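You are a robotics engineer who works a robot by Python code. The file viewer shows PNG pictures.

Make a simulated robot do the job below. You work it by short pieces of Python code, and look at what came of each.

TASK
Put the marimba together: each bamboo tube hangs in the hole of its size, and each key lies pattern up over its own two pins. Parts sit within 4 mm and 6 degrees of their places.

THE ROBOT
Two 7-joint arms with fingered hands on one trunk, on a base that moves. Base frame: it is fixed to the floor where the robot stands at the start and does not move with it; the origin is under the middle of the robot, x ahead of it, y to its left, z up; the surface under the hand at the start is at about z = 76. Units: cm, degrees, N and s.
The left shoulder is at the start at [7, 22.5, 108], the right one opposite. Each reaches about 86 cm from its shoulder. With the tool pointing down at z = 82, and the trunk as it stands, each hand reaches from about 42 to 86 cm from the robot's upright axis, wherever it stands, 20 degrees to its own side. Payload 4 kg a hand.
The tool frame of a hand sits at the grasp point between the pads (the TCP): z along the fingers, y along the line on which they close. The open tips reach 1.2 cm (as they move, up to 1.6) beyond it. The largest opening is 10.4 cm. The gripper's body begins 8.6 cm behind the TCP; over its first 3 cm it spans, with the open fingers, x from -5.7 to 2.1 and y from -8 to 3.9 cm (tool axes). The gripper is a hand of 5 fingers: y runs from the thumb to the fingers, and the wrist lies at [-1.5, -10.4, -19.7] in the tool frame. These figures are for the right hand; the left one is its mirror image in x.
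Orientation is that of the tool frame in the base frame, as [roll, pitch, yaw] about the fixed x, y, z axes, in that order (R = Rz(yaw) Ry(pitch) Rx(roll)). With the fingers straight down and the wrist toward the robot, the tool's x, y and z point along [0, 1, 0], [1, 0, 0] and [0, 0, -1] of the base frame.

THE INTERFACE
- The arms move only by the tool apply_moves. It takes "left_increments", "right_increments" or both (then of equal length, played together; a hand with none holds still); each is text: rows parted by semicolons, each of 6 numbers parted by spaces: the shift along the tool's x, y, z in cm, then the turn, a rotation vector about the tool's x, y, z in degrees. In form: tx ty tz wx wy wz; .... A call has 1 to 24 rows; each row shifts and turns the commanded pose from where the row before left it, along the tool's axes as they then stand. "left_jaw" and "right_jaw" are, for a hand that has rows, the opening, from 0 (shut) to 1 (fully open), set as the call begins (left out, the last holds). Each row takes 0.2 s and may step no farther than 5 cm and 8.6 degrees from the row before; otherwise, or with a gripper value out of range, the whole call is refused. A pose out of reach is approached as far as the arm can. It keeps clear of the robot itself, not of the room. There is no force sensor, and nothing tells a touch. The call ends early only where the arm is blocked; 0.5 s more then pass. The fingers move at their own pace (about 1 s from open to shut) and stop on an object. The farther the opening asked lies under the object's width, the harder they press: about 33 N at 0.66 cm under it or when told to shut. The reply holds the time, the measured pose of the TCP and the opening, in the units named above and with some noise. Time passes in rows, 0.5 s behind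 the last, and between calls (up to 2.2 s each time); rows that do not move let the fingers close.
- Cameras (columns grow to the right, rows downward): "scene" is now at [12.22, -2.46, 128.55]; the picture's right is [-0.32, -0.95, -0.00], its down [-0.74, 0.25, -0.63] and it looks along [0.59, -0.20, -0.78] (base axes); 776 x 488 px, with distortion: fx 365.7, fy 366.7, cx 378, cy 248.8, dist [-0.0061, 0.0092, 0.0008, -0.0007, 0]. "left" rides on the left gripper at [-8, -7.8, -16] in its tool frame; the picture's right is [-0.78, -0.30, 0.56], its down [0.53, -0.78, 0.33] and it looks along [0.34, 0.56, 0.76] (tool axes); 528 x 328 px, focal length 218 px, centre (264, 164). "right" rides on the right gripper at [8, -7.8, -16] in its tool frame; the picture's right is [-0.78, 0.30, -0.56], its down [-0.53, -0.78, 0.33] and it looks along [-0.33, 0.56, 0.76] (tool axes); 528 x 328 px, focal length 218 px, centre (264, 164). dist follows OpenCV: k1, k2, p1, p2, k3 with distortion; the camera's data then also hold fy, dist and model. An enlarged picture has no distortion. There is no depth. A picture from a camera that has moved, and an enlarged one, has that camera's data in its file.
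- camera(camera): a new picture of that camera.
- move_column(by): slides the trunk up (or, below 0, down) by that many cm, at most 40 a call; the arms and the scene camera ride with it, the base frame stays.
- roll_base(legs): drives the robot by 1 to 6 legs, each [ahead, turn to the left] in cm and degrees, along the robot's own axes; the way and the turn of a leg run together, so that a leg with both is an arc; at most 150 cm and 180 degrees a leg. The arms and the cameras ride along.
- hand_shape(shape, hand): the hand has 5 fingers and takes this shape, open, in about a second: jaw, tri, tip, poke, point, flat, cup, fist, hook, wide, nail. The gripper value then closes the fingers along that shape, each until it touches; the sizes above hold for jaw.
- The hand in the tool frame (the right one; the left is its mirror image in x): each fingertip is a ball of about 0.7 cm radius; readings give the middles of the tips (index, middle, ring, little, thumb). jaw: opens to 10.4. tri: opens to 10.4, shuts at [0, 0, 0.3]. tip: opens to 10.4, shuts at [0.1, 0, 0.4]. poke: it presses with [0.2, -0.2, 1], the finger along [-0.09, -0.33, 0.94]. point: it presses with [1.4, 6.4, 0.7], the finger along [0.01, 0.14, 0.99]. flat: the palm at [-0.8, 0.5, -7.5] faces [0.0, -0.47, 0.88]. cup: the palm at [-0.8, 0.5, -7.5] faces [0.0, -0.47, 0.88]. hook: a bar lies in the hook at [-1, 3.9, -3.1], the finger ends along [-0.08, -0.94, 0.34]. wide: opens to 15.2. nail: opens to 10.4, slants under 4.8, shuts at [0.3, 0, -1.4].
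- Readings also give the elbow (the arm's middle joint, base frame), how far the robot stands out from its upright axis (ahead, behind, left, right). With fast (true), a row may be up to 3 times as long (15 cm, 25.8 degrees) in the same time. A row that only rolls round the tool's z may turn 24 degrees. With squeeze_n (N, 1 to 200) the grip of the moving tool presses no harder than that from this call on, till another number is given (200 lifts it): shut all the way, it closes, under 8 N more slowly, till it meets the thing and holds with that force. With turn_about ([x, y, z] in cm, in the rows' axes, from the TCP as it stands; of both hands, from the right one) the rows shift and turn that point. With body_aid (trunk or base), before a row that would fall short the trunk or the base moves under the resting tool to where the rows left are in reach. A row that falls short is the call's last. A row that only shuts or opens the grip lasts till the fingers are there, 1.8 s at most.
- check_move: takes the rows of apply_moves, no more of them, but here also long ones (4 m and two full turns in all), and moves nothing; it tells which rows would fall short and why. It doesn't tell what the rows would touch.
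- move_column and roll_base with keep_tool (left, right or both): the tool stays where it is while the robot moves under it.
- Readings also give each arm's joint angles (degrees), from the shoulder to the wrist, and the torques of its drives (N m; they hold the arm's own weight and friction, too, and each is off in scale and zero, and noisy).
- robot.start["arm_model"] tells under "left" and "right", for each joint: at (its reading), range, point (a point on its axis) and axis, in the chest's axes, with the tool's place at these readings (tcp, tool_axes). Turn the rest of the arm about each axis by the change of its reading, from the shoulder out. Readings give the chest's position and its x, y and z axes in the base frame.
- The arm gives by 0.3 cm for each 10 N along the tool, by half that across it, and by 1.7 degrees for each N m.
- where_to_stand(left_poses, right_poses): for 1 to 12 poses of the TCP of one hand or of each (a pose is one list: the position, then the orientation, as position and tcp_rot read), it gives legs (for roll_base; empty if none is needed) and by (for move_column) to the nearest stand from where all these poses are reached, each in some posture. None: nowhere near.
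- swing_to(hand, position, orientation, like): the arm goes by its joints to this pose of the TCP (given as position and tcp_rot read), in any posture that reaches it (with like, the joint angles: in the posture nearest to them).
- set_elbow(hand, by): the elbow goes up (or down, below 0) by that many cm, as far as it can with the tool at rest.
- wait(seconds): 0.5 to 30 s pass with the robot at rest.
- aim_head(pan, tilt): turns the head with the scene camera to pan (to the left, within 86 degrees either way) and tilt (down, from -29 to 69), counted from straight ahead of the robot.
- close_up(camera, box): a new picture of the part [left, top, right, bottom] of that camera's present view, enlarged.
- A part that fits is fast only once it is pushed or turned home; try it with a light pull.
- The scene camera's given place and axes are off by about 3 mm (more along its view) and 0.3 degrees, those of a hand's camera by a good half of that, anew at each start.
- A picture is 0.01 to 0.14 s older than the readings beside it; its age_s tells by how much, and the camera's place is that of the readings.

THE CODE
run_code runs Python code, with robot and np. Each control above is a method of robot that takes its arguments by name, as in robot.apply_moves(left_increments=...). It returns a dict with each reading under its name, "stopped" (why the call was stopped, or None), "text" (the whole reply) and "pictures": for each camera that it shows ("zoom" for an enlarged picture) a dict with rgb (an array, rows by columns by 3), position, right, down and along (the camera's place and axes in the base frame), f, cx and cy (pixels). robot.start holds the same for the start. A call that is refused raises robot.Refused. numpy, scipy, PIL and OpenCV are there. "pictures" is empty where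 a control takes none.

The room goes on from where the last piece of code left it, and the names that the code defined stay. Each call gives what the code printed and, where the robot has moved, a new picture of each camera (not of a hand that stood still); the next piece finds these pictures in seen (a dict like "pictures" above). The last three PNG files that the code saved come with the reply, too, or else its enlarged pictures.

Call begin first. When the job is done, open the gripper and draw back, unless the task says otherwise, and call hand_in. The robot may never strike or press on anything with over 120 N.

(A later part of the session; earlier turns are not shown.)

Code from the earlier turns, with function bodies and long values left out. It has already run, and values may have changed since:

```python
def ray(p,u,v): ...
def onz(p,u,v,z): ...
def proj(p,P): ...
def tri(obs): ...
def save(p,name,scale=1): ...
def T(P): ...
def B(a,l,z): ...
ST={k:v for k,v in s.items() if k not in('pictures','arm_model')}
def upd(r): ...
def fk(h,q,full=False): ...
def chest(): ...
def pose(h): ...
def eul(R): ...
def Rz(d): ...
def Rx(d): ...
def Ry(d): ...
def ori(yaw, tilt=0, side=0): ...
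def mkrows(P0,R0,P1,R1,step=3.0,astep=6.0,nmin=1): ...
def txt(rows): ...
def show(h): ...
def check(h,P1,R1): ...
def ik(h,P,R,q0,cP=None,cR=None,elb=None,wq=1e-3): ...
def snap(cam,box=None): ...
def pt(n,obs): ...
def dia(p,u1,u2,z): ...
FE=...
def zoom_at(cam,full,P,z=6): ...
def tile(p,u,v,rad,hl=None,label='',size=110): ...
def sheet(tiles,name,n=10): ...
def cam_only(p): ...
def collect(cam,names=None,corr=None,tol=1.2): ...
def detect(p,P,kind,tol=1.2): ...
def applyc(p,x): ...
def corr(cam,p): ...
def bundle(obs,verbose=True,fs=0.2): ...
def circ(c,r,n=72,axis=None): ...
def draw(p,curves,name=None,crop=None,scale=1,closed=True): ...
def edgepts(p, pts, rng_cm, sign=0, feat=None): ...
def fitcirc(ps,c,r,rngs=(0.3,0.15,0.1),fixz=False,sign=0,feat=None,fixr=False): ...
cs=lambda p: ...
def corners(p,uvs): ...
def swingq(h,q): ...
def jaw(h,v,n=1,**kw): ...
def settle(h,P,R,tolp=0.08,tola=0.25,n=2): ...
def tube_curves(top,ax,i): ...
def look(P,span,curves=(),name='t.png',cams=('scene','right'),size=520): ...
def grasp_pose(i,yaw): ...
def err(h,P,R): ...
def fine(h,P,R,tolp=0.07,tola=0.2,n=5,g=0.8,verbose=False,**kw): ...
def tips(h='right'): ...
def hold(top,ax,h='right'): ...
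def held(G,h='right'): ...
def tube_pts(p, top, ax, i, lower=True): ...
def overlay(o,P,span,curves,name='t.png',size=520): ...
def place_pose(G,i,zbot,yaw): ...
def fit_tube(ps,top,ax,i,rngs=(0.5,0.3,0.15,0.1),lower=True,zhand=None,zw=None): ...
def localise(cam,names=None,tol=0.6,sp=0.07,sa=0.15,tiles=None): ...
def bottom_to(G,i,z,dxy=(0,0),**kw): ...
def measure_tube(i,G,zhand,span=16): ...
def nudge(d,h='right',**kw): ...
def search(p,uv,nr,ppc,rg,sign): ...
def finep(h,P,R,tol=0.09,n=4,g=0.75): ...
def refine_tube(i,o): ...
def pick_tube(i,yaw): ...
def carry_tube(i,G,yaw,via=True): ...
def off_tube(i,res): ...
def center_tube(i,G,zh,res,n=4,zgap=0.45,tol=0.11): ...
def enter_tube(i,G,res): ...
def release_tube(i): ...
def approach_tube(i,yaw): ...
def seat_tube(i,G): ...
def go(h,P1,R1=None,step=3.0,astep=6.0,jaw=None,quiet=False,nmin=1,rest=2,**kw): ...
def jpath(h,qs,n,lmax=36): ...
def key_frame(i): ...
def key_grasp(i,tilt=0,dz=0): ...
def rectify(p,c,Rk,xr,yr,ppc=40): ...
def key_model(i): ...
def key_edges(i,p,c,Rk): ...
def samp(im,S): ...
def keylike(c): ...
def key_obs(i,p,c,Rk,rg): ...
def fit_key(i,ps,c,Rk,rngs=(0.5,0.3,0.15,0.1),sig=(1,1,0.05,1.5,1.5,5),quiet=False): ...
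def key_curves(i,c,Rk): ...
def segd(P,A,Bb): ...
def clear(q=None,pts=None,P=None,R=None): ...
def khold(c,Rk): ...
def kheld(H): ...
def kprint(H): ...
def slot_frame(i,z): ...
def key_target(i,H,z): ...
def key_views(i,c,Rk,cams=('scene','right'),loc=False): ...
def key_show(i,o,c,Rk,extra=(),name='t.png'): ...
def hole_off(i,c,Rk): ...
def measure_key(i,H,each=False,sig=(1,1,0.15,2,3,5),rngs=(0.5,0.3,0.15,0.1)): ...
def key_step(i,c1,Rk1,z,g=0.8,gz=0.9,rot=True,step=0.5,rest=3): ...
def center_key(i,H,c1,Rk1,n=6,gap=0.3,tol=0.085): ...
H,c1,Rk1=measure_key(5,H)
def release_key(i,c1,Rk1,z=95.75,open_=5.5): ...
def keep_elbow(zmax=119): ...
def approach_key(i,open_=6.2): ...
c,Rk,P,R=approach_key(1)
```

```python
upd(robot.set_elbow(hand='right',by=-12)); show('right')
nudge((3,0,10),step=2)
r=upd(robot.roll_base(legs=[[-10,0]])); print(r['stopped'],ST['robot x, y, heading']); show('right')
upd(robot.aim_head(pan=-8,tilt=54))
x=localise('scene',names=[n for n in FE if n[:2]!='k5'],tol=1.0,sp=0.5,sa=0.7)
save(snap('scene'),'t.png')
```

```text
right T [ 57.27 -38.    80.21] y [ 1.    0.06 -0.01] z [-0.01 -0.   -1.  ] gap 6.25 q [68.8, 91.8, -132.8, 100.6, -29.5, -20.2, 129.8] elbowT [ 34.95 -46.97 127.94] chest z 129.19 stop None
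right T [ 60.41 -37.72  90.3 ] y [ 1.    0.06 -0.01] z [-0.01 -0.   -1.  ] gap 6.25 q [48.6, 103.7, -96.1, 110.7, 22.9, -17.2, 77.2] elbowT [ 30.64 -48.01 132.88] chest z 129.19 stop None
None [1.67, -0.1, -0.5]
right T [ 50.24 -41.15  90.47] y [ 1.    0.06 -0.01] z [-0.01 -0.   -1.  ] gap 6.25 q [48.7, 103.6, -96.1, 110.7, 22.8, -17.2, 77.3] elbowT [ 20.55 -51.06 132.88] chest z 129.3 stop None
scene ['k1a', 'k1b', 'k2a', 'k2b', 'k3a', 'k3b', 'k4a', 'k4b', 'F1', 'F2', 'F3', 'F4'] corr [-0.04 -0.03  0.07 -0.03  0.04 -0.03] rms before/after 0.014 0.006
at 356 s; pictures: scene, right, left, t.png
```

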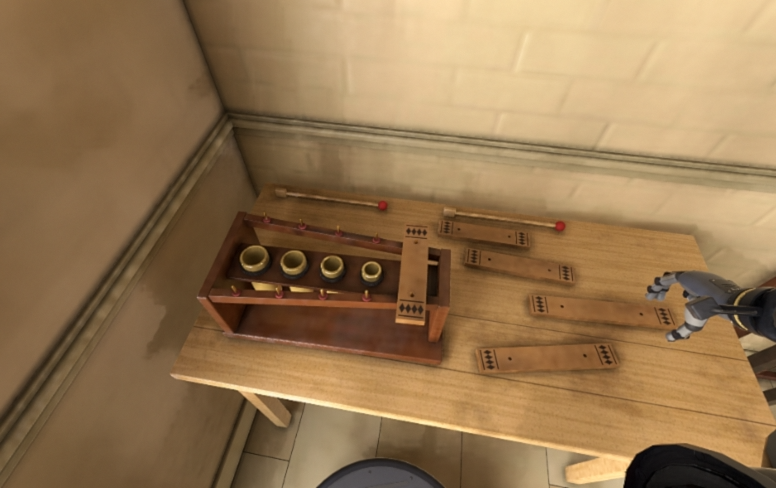

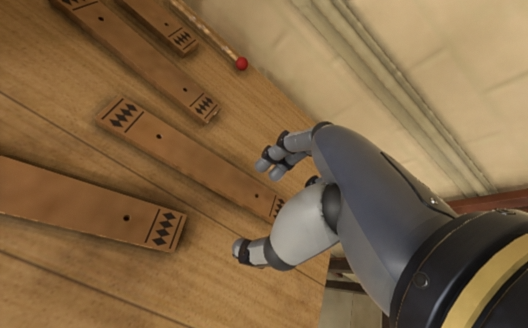

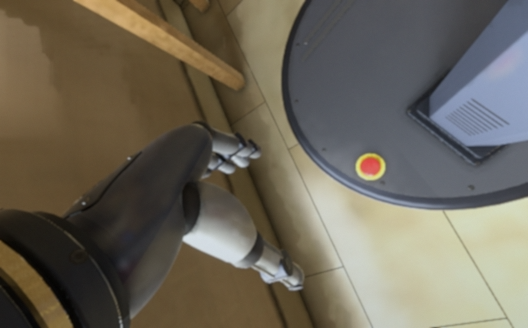

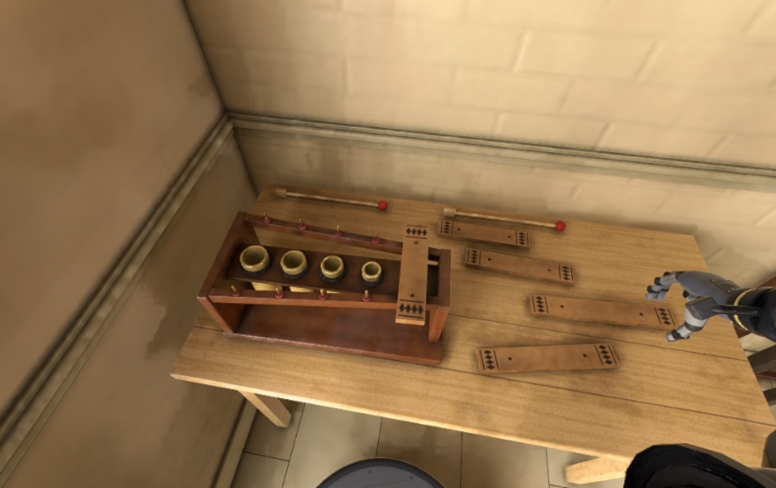

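```python
upd(robot.set_elbow(hand='right',by=-3.5)); show('right')
for a_ in (53.5,57.3):
    go('right',B(a_,-38,89),R,step=1.2)
```

```text
right T [ 50.38 -40.99  90.32] y [ 1.    0.06 -0.01] z [-0.01 -0.   -1.  ] gap 6.25 q [74.2, 106.0, -115.2, 111.1, 37.7, -21.1, 56.8] elbowT [ 17.65 -51.58 130.06] chest z 128.85 stop None
right T [ 53.37 -37.95  89.03] y [1.   0.06 0.  ] z [ 0.  0. -1.] gap 6.25 q [79.8, 97.6, -122.0, 107.7, 29.0, -23.2, 68.4] elbowT [ 22.26 -51.04 129.15] chest z 129.61 stop None
right T [ 57.34 -38.09  89.08] y [1.   0.06 0.  ] z [ 0.  0. -1.] gap 6.25 q [78.9, 92.2, -119.1, 101.2, 37.1, -22.4, 63.1] elbowT [ 25.52 -50.28 128.71] chest z 129.55 stop None
at 360 s; pictures: scene, right
```

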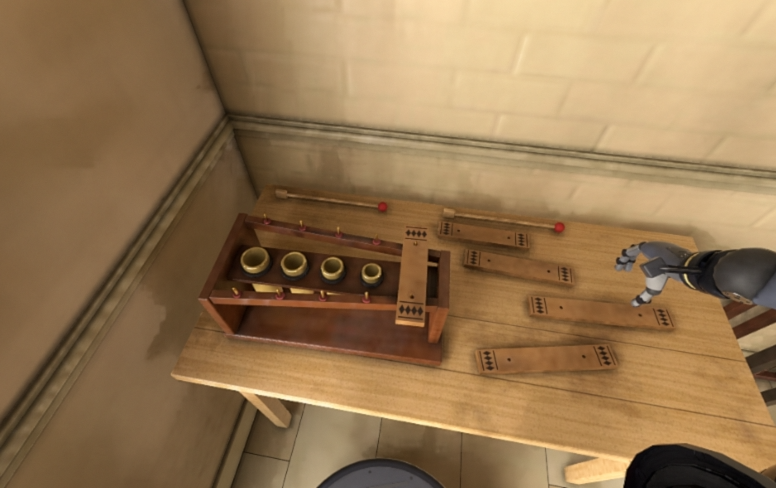

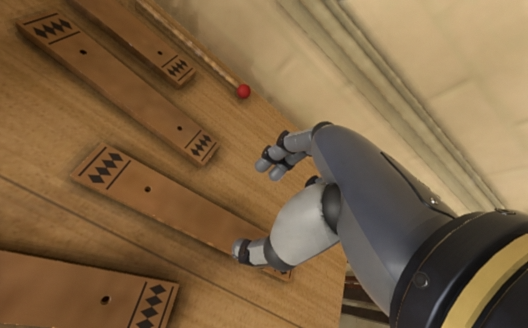

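```python
go('right',B(62,-34,89),R,step=1.2)
upd(robot.set_elbow(hand='right',by=-16)); show('right')
c,Rk,P,R=approach_key(1)
```

```text
right T [ 62.1  -33.95  88.81] y [1.   0.06 0.  ] z [ 0.  0. -1.] gap 6.25 q [78.6, 82.6, -116.6, 96.1, 39.7, -25.9, 65.5] elbowT [ 30.47 -48.1  127.35] chest z 129.55 stop None
right T [ 62.05 -33.95  88.82] y [ 1.    0.06 -0.01] z [-0.01  0.   -1.  ] gap 6.25 q [-10.0, 58.6, 1.9, 96.0, 44.3, -50.3, 23.7] elbowT [ 22.71 -45.76 112.39] chest z 129.56 stop None
[ 57.26 -37.95  77.25] 3.703226423416524
right T [ 57.35 -37.86  89.06] y [ 1.    0.06 -0.  ] z [-0.  0. -1.] gap 6.25 q [-31.2, 60.1, 18.1, 101.7, 48.4, -45.0, 21.8] elbowT [ 17.49 -48.24 114.92] chest z 129.56 stop None
right T [ 57.34 -38.2   80.62] y [1.   0.06 0.01] z [ 0.01 -0.   -1.  ] gap 6.25 q [-21.3, 53.5, 4.9, 89.4, 43.3, -35.9, 17.2] elbowT [ 18.01 -45.71 110.87] chest z 129.56 stop None
finep 3 (array([ 0.  , -0.01,  0.03]), array([-0.37, -0.42, -0.  ]))
key fit d [-0.05 -0.01 -0.   -0.   -0.02 -0.01] med 0.007 n [(72, 78), (20, 105), (48, 23)]
at 370 s; pictures: scene, right, t.png
```

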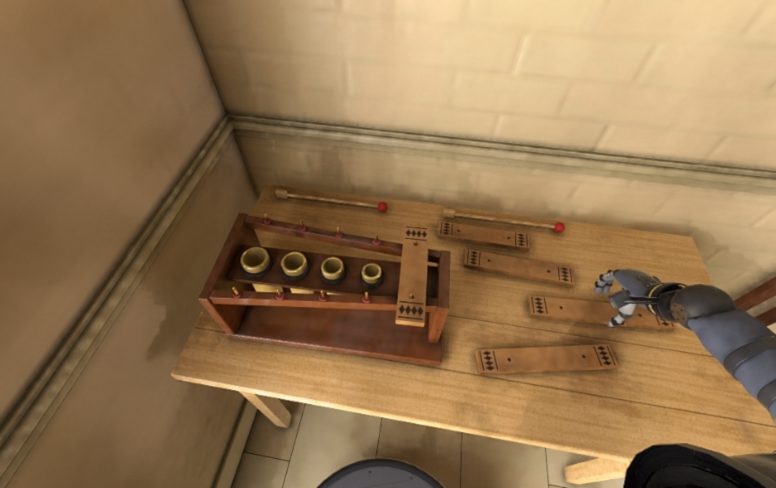

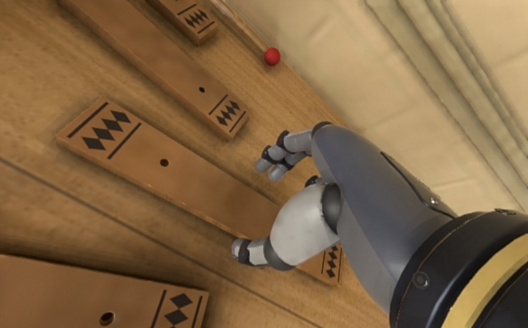

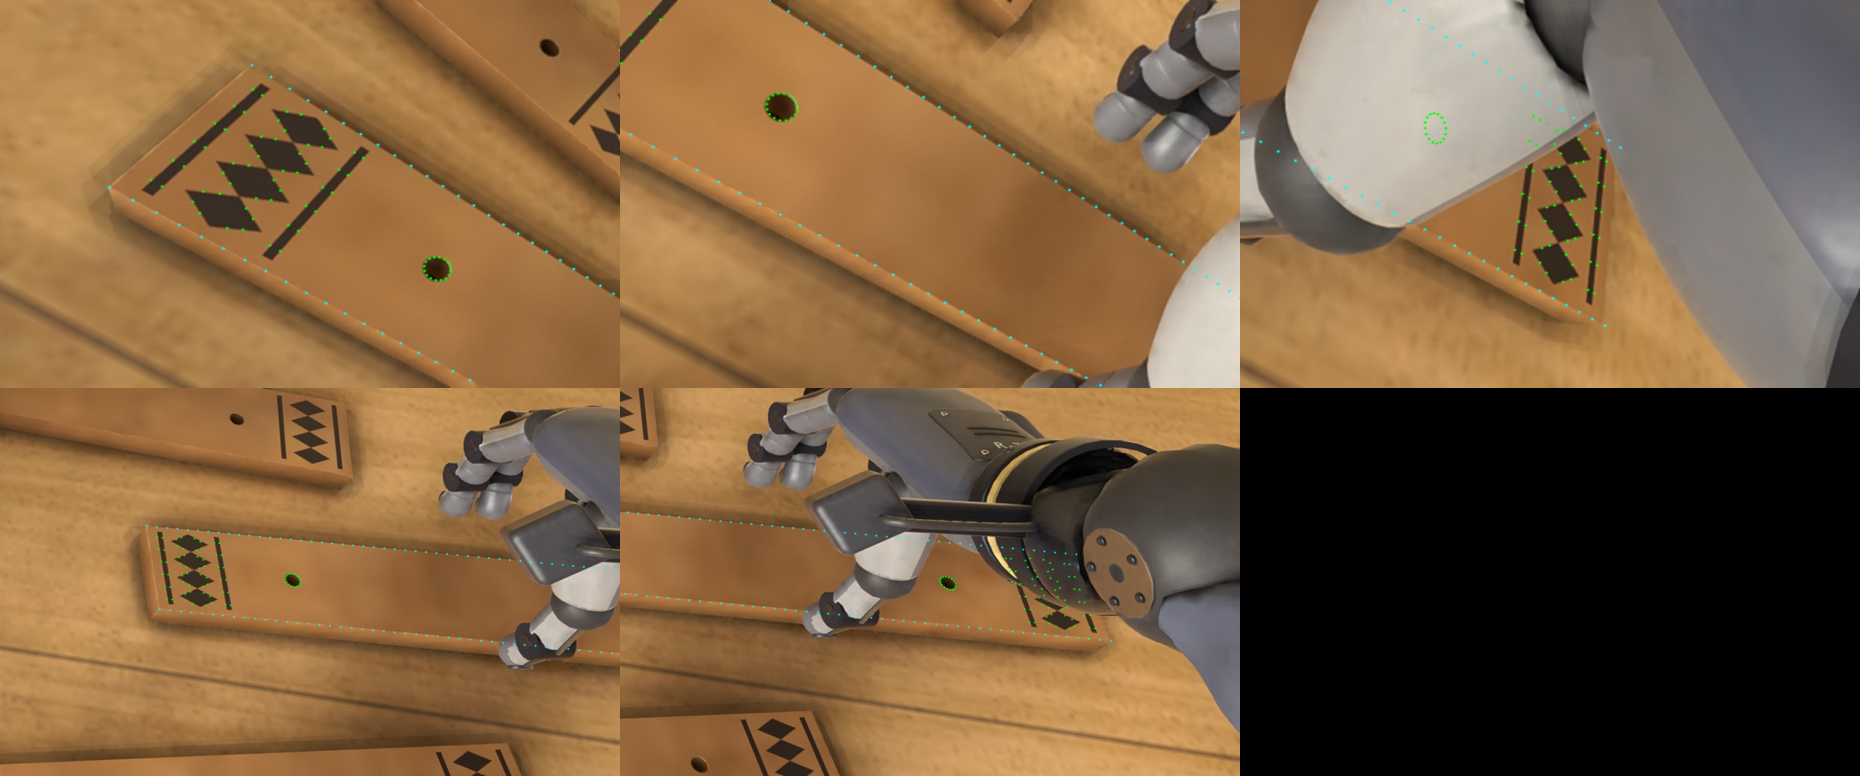

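```python
def pick_key(i,c,Rk,P,R,sq=18):
    r=go('right',P+[0,0,0.6],R,step=0.7,quiet=True); finep('right',P,R); print(T(tips()[[0,1,4]]))
    jaw('right',0,1,squeeze_n=sq); jaw('right',0,3); print(ST['right_finger_gap'],ST['right_fingertips'])
    H=khold(c,Rk); kprint(H)
    nudge((0,0,3),step=0.7,rest=4)
    o=key_views(i,*kheld(H)); c1,R1=fit_key(i,o['right'],*kheld(H),sig=(1,1,0.3,3,3,5)); H=khold(c1,R1); kprint(H)
    key_show(i,o,c1,R1); return H
H=pick_key(1,c,Rk,P,R)
```

```text
finep 3 (array([ 0.07, -0.01, -0.02]), array([-0.11,  0.19, -0.1 ]))
[[ 61.03 -36.82  76.89]
 [ 61.16 -38.5   76.81]
 [ 53.38 -38.23  76.97]]
3.89 [[0.94, 2.64, 0.44], [-0.95, 2.71, 0.43], [-2.4, -0.52, -6.19], [-3.59, -0.71, -6.73], [-0.02, -2.88, 0.27]]
in hand pos [-0.01 -0.11 -0.33] rot [-0.2  0.   0.1] gap 3.89
right T [ 57.35 -37.93  80.04] y [ 1.    0.06 -0.01] z [-0.01 -0.   -1.  ] gap 3.87 q [-20.1, 53.2, 3.6, 88.4, 43.9, -36.1, 16.8] elbowT [ 18.41 -45.41 110.36] chest z 129.56 stop None
key fit d [ 0.   -0.08  0.05 -0.41 -0.37  0.43] med 0.007 n [(72, 75), (19, 80), (8, 30)]
in hand pos [-0.01 -0.03 -0.38] rot [-0.61 -0.37  0.54] gap 3.87
at 378 s; pictures: scene, right, t.png
```

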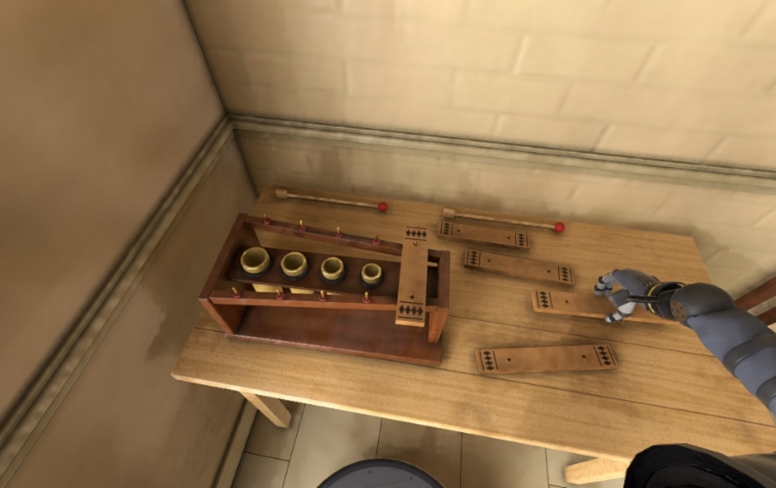

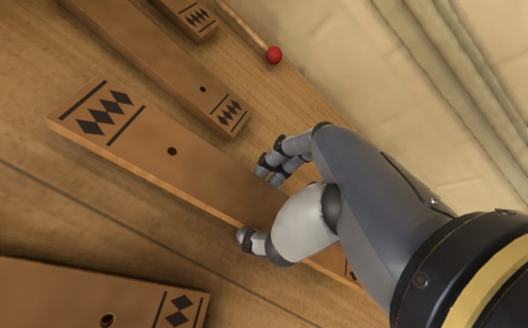

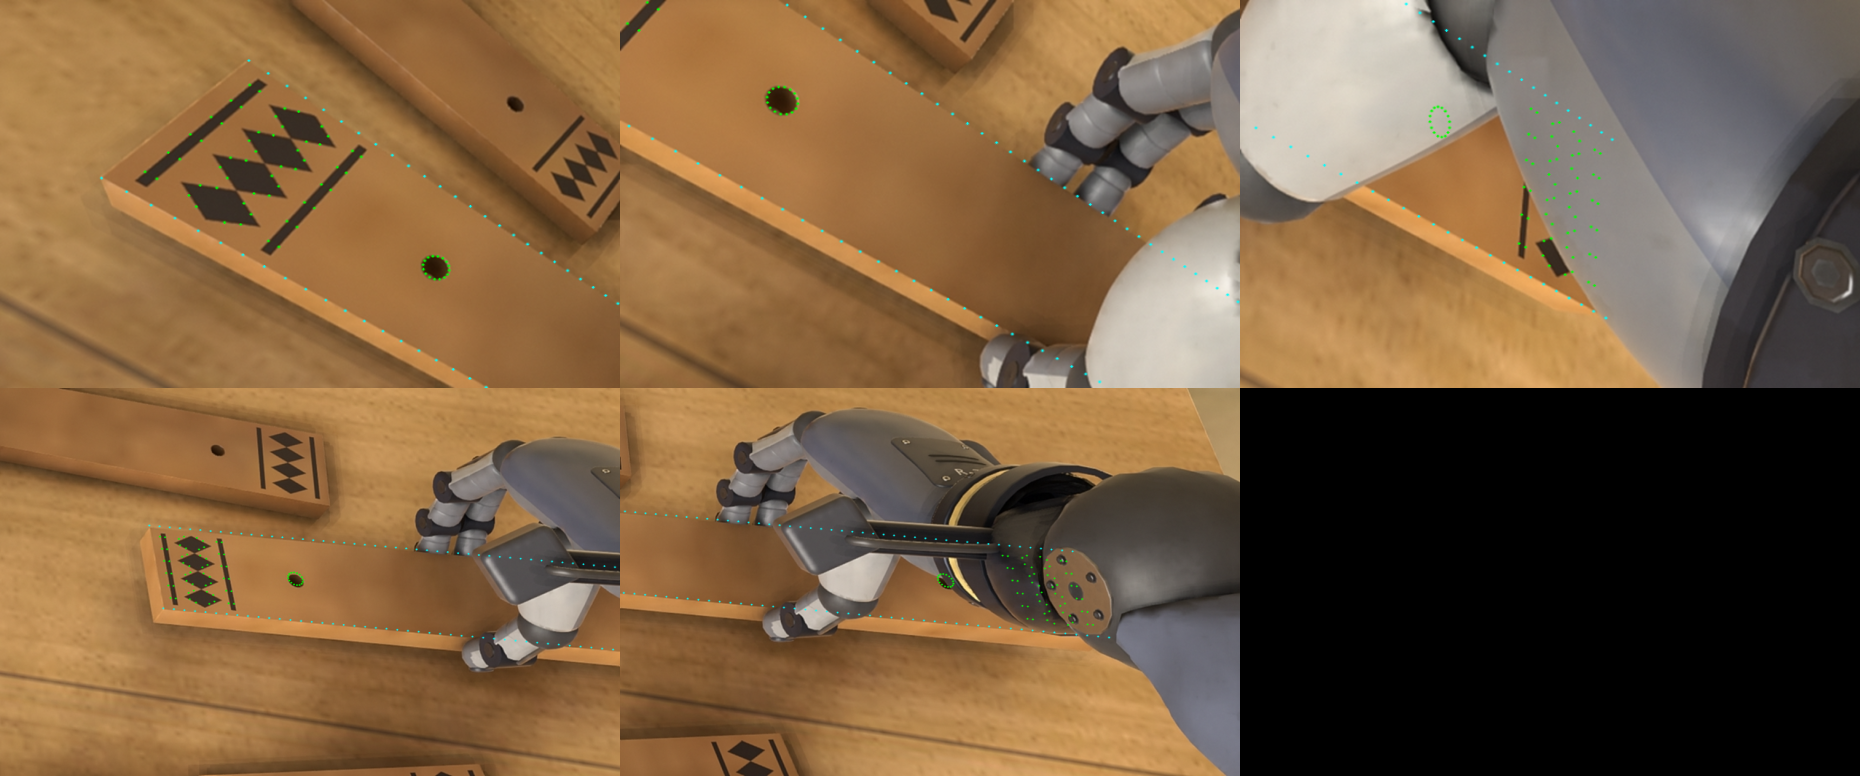

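```python
def carry_key(i,H,vias):
    for v,yaw in vias:
        r=go('right',B(*v),ori(yaw),step=2,astep=4)
        if r['stopped']: return False
        if ST['right_joint angles'][1]>70 and ST['right_joint angles'][1]<88: upd(robot.set_elbow(hand='right',by=-6)); show('right')
    P1,R1=key_target(i,H,104); print(check('right',P1,R1).split('\n')[0])
    r=go('right',P1,R1,step=2,astep=4)
    if r['stopped']: return False
    P1,R1=key_target(i,H,99.7); r=go('right',P1,R1,step=1,rest=4)
    return not r['stopped']
if carry_key(1,H,[((59,-34,92),4),((61,-23,104),8),((57,0,104.5),45)]):
    H,c1,Rk1=measure_key(1,H,each=True,rngs=(0.7,0.5,0.3,0.15,0.1))
```

```text
right T [ 58.87 -34.04  91.99] y [ 1.    0.07 -0.  ] z [-0. -0. -1.] gap 3.87 q [-22.4, 60.6, 13.4, 105.7, 45.3, -52.9, 26.4] elbowT [ 19.92 -47.57 114.25] chest z 129.56 stop None
right T [ 60.91 -23.22 104.24] y [0.99 0.14 0.  ] z [ 0.  0. -1.] gap 3.87 q [8.9, 65.6, -4.4, 117.2, 48.4, -75.0, 37.0] elbowT [ 28.18 -45.99 116.35] chest z 129.72 stop None
right T [ 56.82   0.48 104.39] y [0.71 0.71 0.  ] z [-0.  0. -1.] gap 3.87 q [37.8, 39.4, -33.1, 115.8, 46.9, -83.7, 18.7] elbowT [ 37.53 -32.87 110.02] chest z 129.72 stop None
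every row is in reach
right T [ 48.62  32.76 103.71] y [-0.02  1.   -0.02] z [ 0.01 -0.02 -1.  ] gap 3.89 q [62.6, -3.6, -58.8, 70.4, 59.2, -72.4, -13.9] elbowT [ 42.21  -6.22 115.35] chest z 129.55 stop None
right T [48.08 32.74 99.07] y [-0.03  1.   -0.01] z [ 0.01 -0.01 -1.  ] gap 3.89 q [62.6, -1.2, -67.7, 69.1, 63.6, -63.3, -13.7] elbowT [ 42.39  -7.59 115.11] chest z 129.7 stop None
scene ['F2', 'F3', 'F4'] corr [-0.    0.    0.01 -0.01  0.02  0.04] rms before/after 0.012 0.005
right ['B2', 'F2'] corr [-0.02 -0.15 -0.02  0.05 -0.01  0.08] rms before/after 0.121 0.003
key fit d [ 0.03  0.04  0.02 -0.32  0.69  0.66] med 0.007 n [(42, 72), (20, 89), (6, 29)]
 right only [-0.1  -0.35  1.65] [-0.12 -0.05  1.88]
key fit d [-0.03 -0.    0.06  1.12 -0.57  0.12] med 0.016 n [(72, 131), (10, 73), (42, 72), (19, 88), (6, 30)]
key fit d [-0.   -0.01  0.   -0.08  0.02 -0.08] med 0.007 n [(72, 132), (10, 71)]
 scene only [-0.08 -0.38  1.79] [-0.1  -0.07  1.86]
in hand pos [-0.01 -0.07 -0.45] rot [ 0.19 -0.23  1.32] gap 3.89
hole - pin tip: front [-0.08 -0.39  1.79] back [-0.1  -0.06  1.86] roll 0.7
at 391 s; pictures: scene, right, t.png
```

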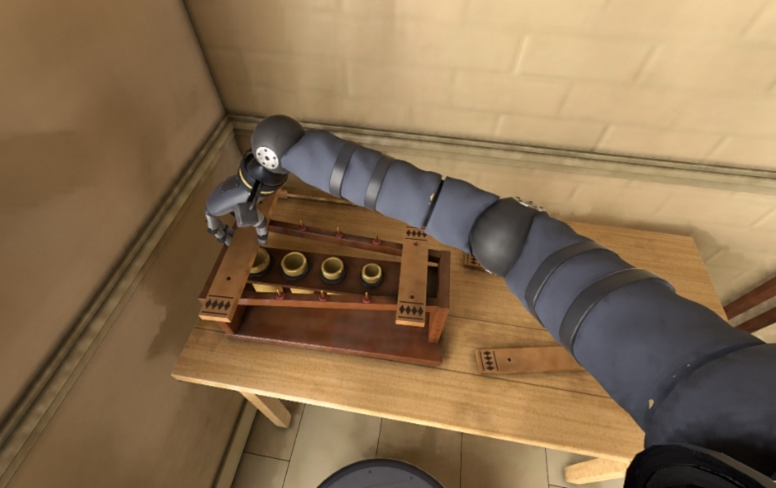

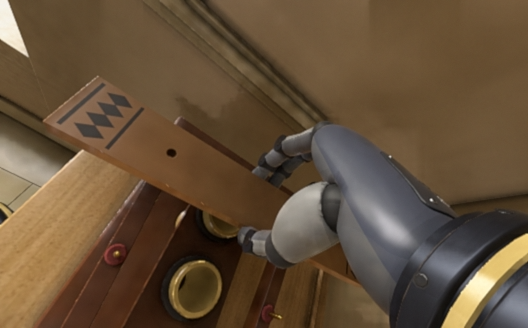

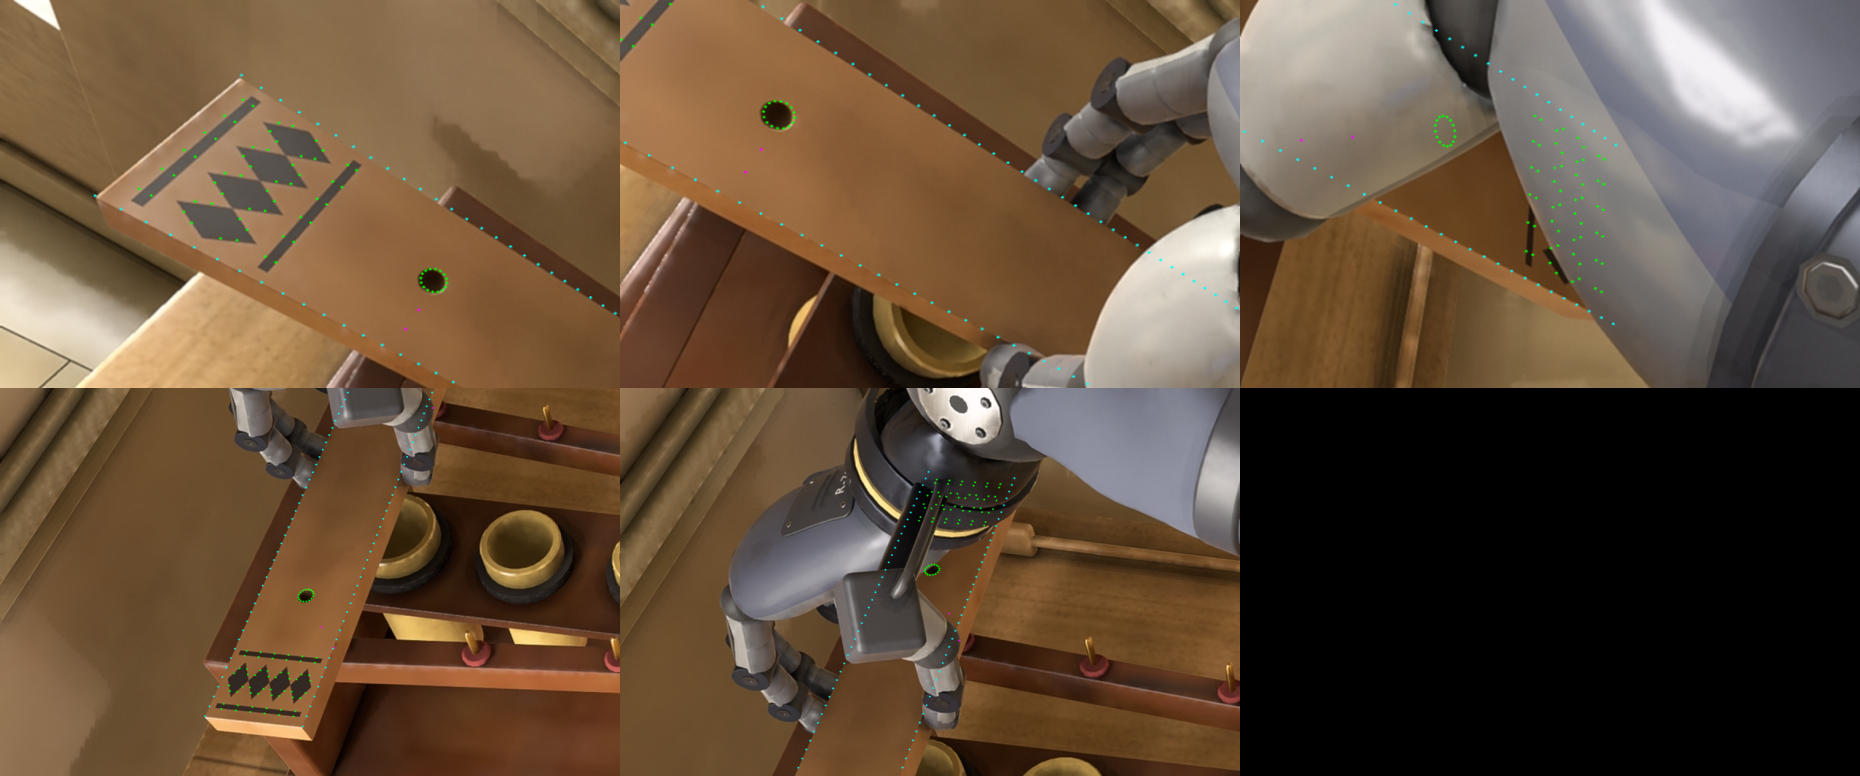

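```python
H,c1,Rk1=center_key(1,H,c1,Rk1)
```

```text
scene ['F2', 'F3', 'F4'] corr [-0.01  0.    0.02 -0.01  0.02  0.05] rms before/after 0.012 0.005
right ['B2', 'F2'] corr [-0.02 -0.01  0.04  0.02 -0.02  0.08] rms before/after 0.043 0.002
key fit d [-0.03  0.    0.02  0.46 -0.33  0.11] med 0.008 n [(72, 130), (10, 68), (44, 81), (18, 86), (8, 29)]
in hand pos [ 0.23 -0.11 -0.39] rot [-0.15 -0.1   0.25] gap 3.89
hole - pin tip: front [-0.01  0.05  0.23] back [-0.   -0.12  0.31] roll 0.4
scene ['F2', 'F3', 'F4'] corr [-0.    0.    0.01 -0.    0.01  0.03] rms before/after 0.010 0.007
right ['F2'] corr [-0.01 -0.02  0.    0.03 -0.01  0.02] rms before/after 0.026 0.001
key fit d [-0.03  0.01 -0.01  0.08 -0.35  0.1 ] med 0.010 n [(72, 128), (9, 67), (46, 77), (20, 86), (9, 30)]
in hand pos [ 0.24 -0.11 -0.4 ] rot [-0.59 -0.1   0.22] gap 3.89
hole - pin tip: front [-0.04  0.07  0.24] back [-0.03 -0.09  0.32] roll -0.1
scene ['F2', 'F3', 'F4'] corr [-0.01  0.    0.02 -0.01  0.02  0.05] rms before/after 0.012 0.007
right ['F2'] corr [ 0.03 -0.04  0.04  0.07  0.07  0.02] rms before/after 0.089 0.001
key fit d [-0.03 -0.    0.02  0.78 -0.31  0.11] med 0.009 n [(72, 126), (8, 71), (45, 74), (20, 89), (8, 30)]
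in hand pos [ 0.22 -0.11 -0.4 ] rot [ 0.05 -0.21  0.34] gap 3.89
hole - pin tip: front [-0.   -0.02  0.28] back [-0.   -0.    0.35] roll 0.5
at 394 s; pictures: scene, right, t.png
```

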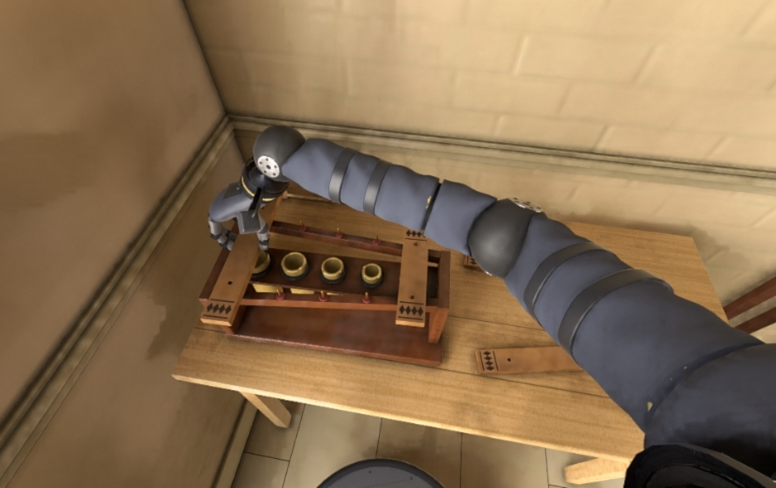

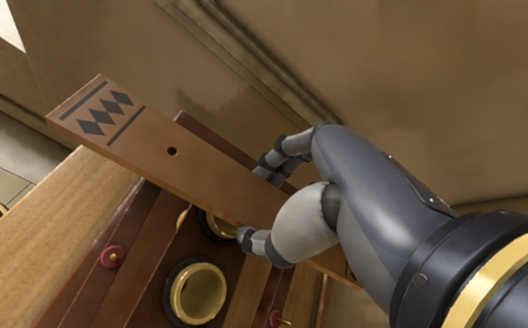

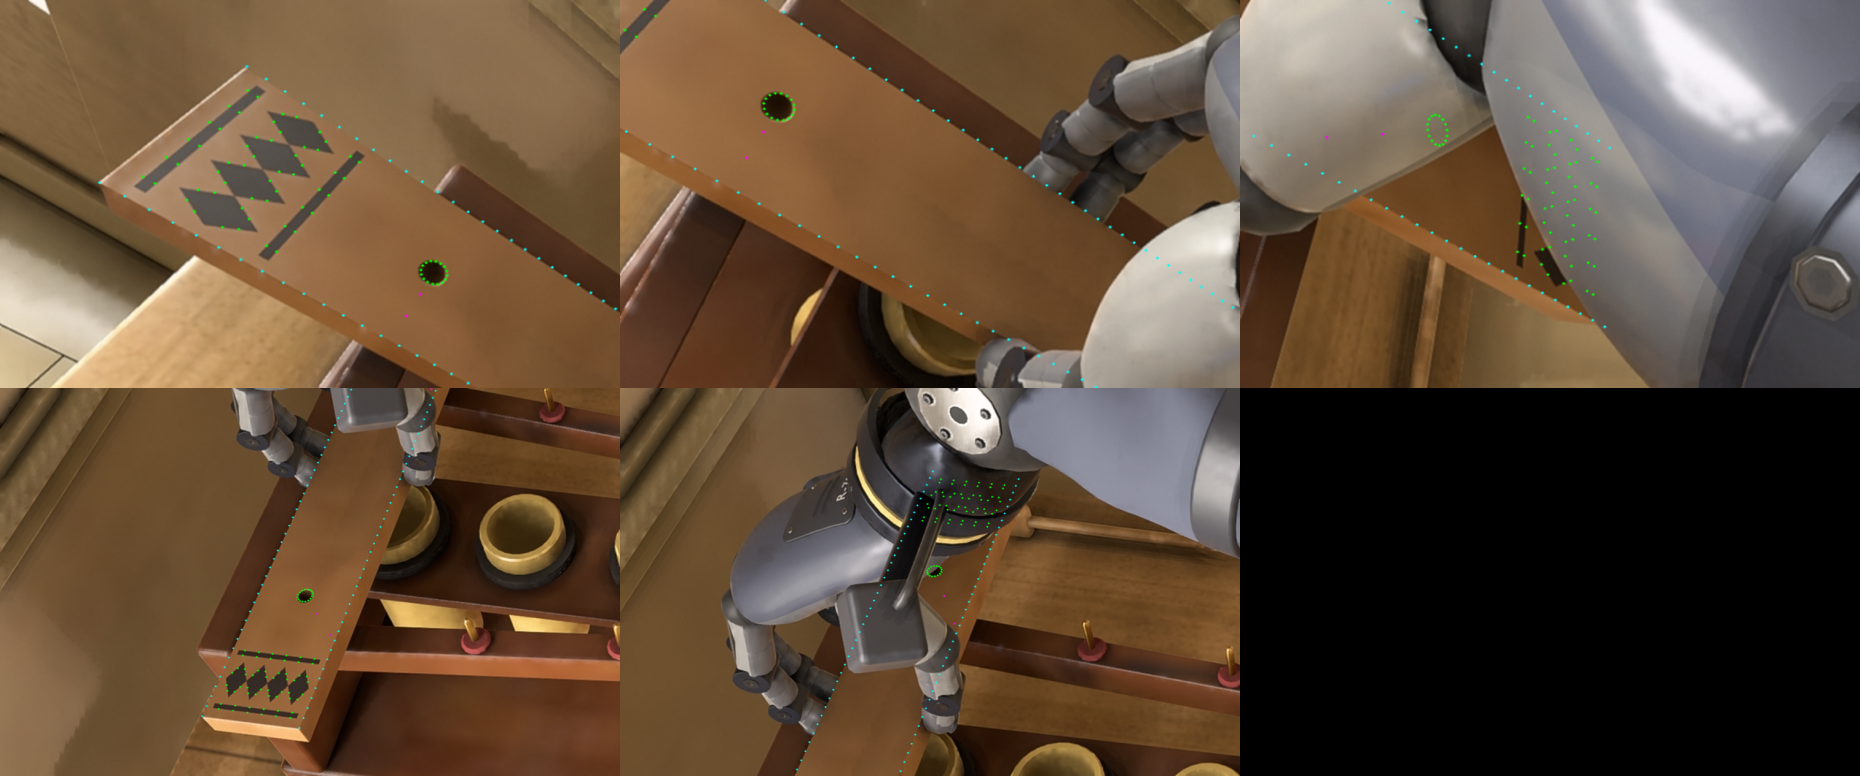

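```python
key_step(1,c1,Rk1,97.69-0.7,g=0.6,gz=1,rot=False,step=0.3)
H,c1,Rk1=measure_key(1,H)
```

```text
scene ['F2', 'F3', 'F4'] corr [-0.    0.    0.01 -0.    0.01  0.  ] rms before/after 0.008 0.002
right ['F2'] corr [-0.05 -0.06 -0.01  0.05 -0.06  0.06] rms before/after 0.084 0.002
key fit d [-0.02 -0.01  0.03  0.74 -0.26  0.09] med 0.010 n [(72, 126), (5, 68), (46, 71), (21, 90), (8, 30)]
in hand pos [ 0.07 -0.12 -0.38] rot [ 0.1  -0.28  0.47] gap 3.88
hole - pin tip: front [ 0.    0.1  -0.74] back [ 0.    0.16 -0.68] roll 0.5
at 396 s; pictures: scene, right, t.png
```

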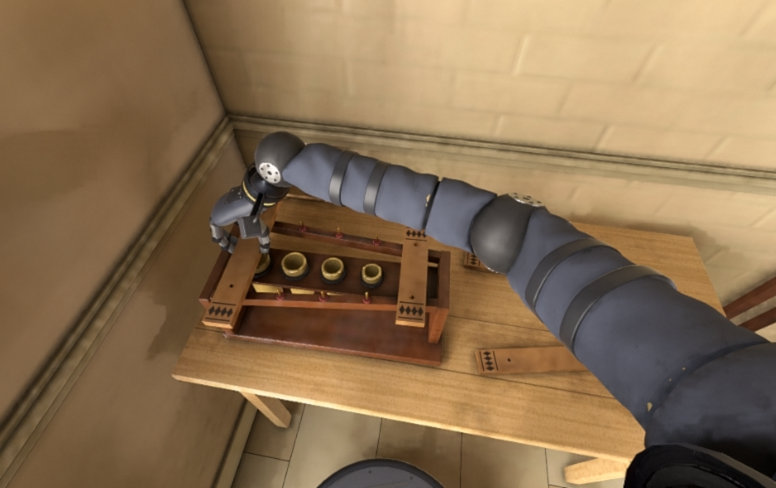

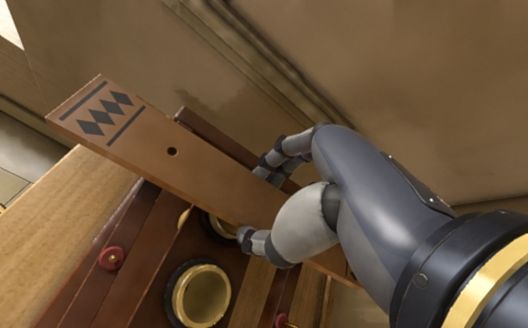

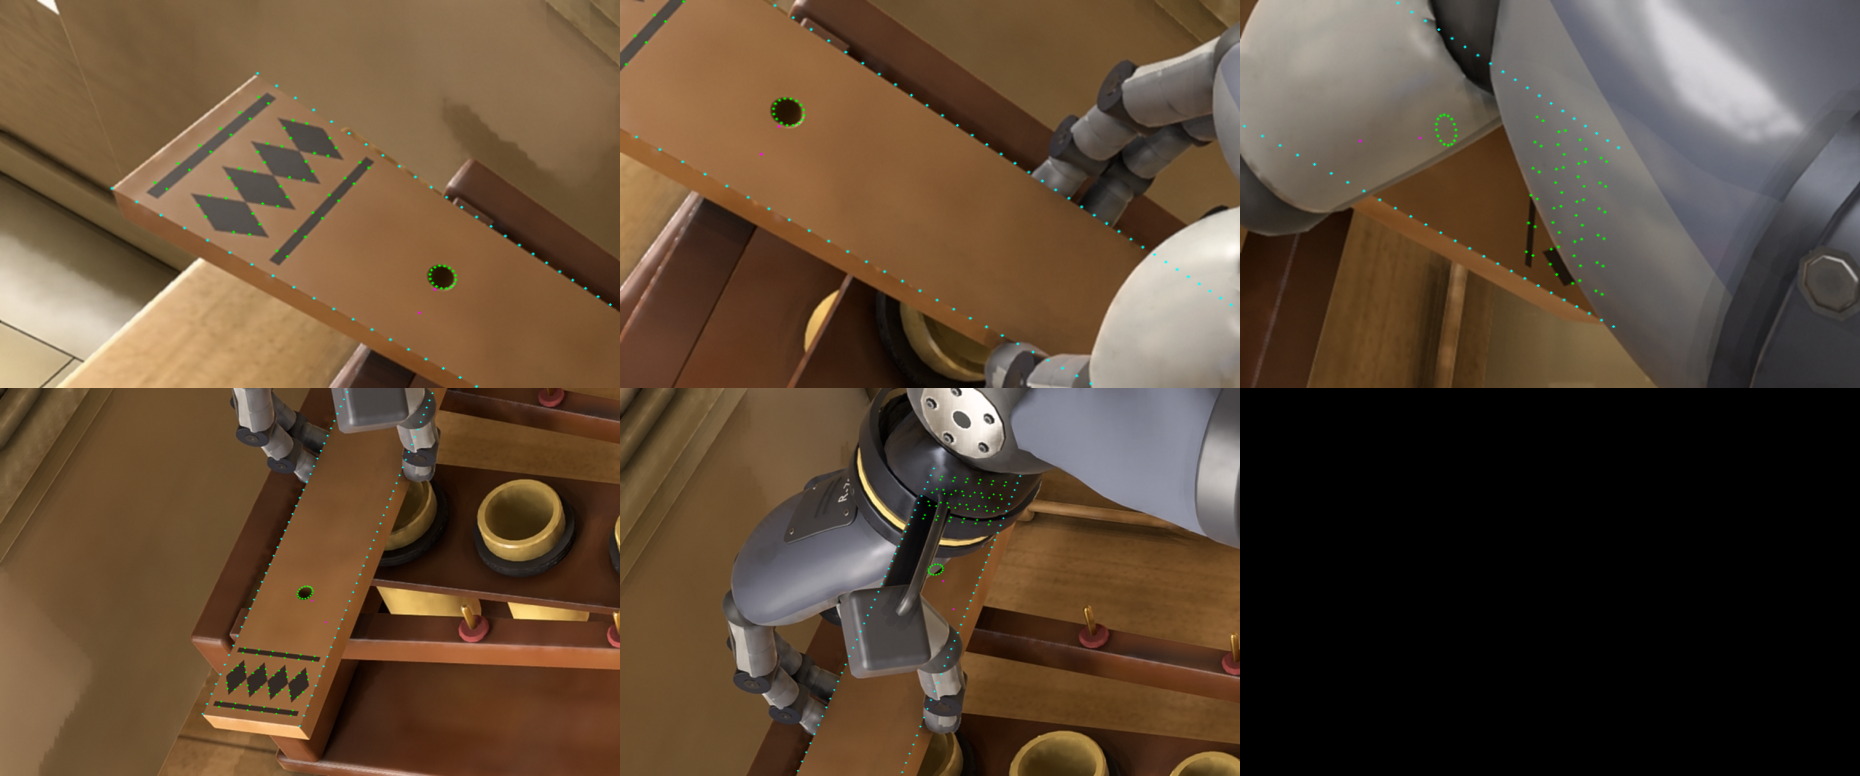

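```python
release_key(1,c1,Rk1,z=95.8)
```

```text
before release [ 0.04  0.01 -1.82] [ 0.03  0.09 -1.82]
5.52
right T [ 47.95  33.01 104.93] y [-0.03  1.   -0.01] z [ 0.01 -0.01 -1.  ] gap 5.52 q [70.8, -0.2, -70.6, 71.3, 70.6, -65.1, -9.6] elbowT [ 44.53  -7.36 119.44] chest z 129.73 stop None
scene ['F2', 'F3', 'F4'] corr [-0.    0.    0.01 -0.01  0.01  0.02] rms before/after 0.009 0.006
right ['B2', 'F2'] corr [-0.02 -0.05  0.03  0.1  -0.01  0.09] rms before/after 0.097 0.001
key fit d [-0.04  0.05  0.04 -0.33 -0.15  0.73] med 0.010 n [(70, 156), (67, 123), (69, 73), (18, 110), (14, 32)]
final [ 0.04 -0.14 -2.09] [ 0.03  0.07 -2.14]
at 402 s; pictures: scene, right, t.png
```

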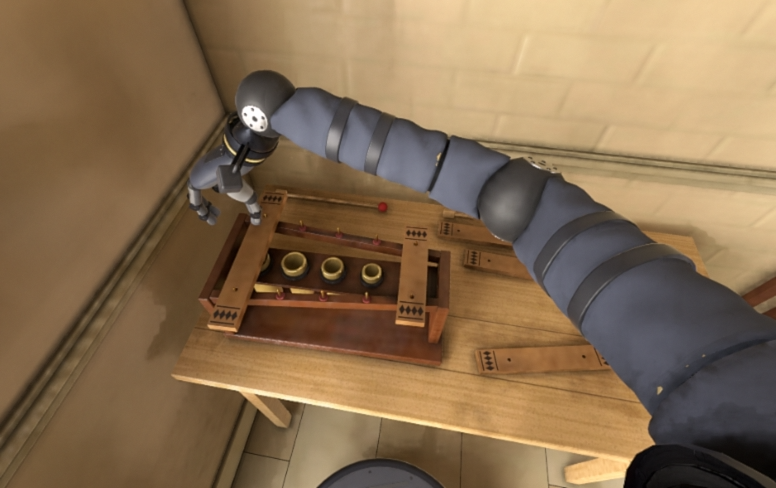

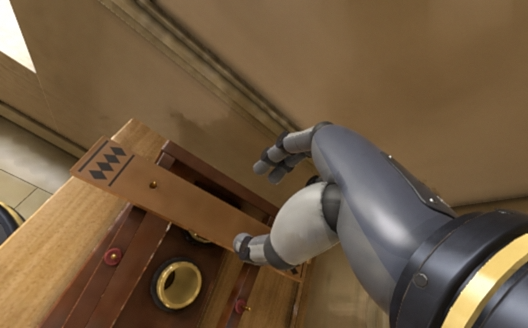

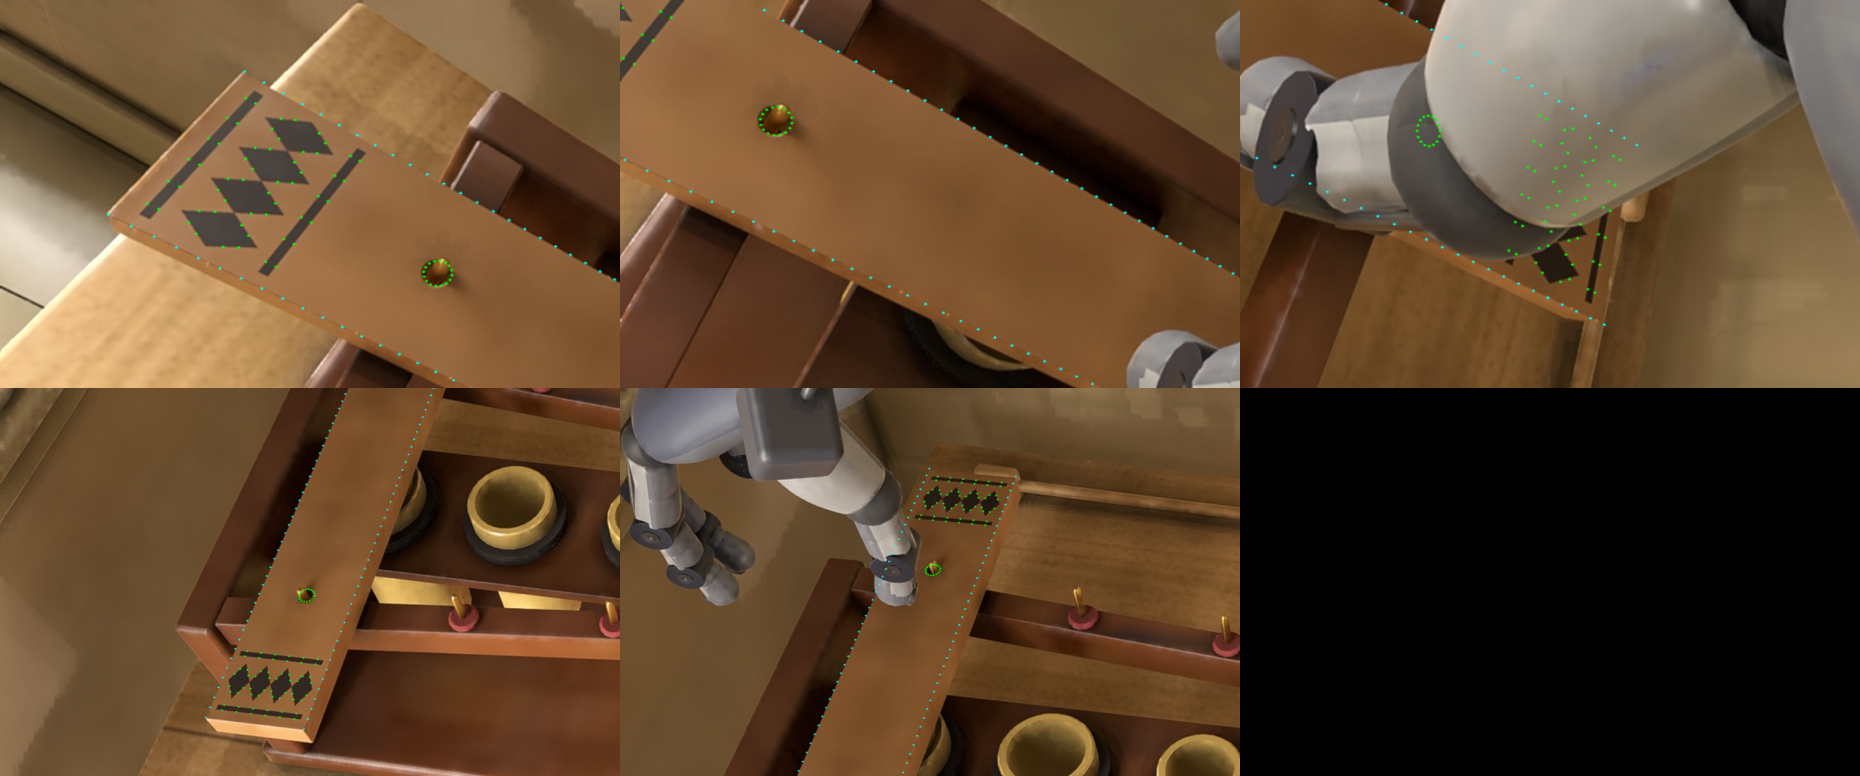

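```python
def low_elbow(q2max=58):
    q=ST['right_joint angles']
    if q2max<q[1]<88: upd(robot.set_elbow(hand='right',by=-min(12,(q[1]-q2max+12)*0.4))); show('right')
go('right',B(55,2,105),ori(55),jaw=6.2/10.4); keep_elbow(114)
go('right',B(54,-20,103),ori(25)); low_elbow()
go('right',B(51,-24,93),ori(13)); low_elbow()
c,Rk=key_frame(2); P,R,yaw=key_grasp(2,0)
go('right',P+B(2,0,8),R,step=2); low_elbow()
go('right',P+[0,0,3],R,step=1.5); finep('right',P+[0,0,3],R)
o=key_views(2,c,Rk); c1,R1=fit_key(2,o['right'],c,Rk,rngs=(0.3,0.15,0.1),sig=(1,1,0.01,0.05,0.05,5)); key_show(2,o,c1,R1)
```

```text
right T [ 55.29   1.82 105.07] y [0.57 0.82 0.  ] z [ 0.  0. -1.] gap 6.11 q [58.4, 51.3, -60.4, 115.8, 60.8, -66.8, 21.8] elbowT [ 40.88 -36.41 119.46] chest z 129.79 stop None
right T [ 55.3    1.78 105.02] y [0.57 0.82 0.  ] z [ 0.  0. -1.] gap 6.11 q [40.3, 39.8, -35.3, 115.9, 53.5, -82.2, 11.6] elbowT [ 38.93 -32.45 110.75] chest z 129.66 stop None
right T [ 53.88 -19.98 103.25] y [ 0.9   0.43 -0.  ] z [-0. -0. -1.] gap 6.11 q [-13.2, 75.1, 7.3, 128.7, 56.0, -62.0, 31.8] elbowT [ 24.71 -49.54 121.4 ] chest z 129.66 stop None
right T [ 53.88 -19.99 103.24] y [ 0.9   0.43 -0.  ] z [-0. -0. -1.] gap 6.11 q [-4.5, 52.0, 12.4, 128.6, 50.6, -81.7, 16.3] elbowT [ 23.55 -43.6  109.54] chest z 129.73 stop None
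right T [ 51.09 -23.99  92.7 ] y [ 0.97  0.22 -0.  ] z [-0.  0. -1.] gap 6.11 q [-22.7, 40.4, 16.0, 126.4, 33.5, -69.4, 18.3] elbowT [ 14.39 -41.73 105.96] chest z 129.73 stop None
right T [ 46.57 -25.35  85.35] y [ 0.98  0.21 -0.  ] z [-0.  0. -1.] gap 6.11 q [-33.5, 33.2, 15.2, 122.6, 27.5, -55.5, 14.1] elbowT [  7.78 -40.45 105.68] chest z 129.73 stop None
right T [ 44.69 -25.56  80.31] y [0.98 0.21 0.01] z [ 0.  0. -1.] gap 6.11 q [-35.6, 29.2, 12.1, 116.6, 23.9, -46.4, 11.6] elbowT [  5.55 -39.08 105.29] chest z 129.73 stop None
finep 3 (array([ 0.02,  0.18, -0.02]), array([ 0.26, -0.25, -0.07]))
key fit d [-0.06 -0.12  0.   -0.   -0.01  0.02] med 0.016 n [(72, 78), (30, 100), (10, 17)]
at 417 s; pictures: scene, right, t.png
```

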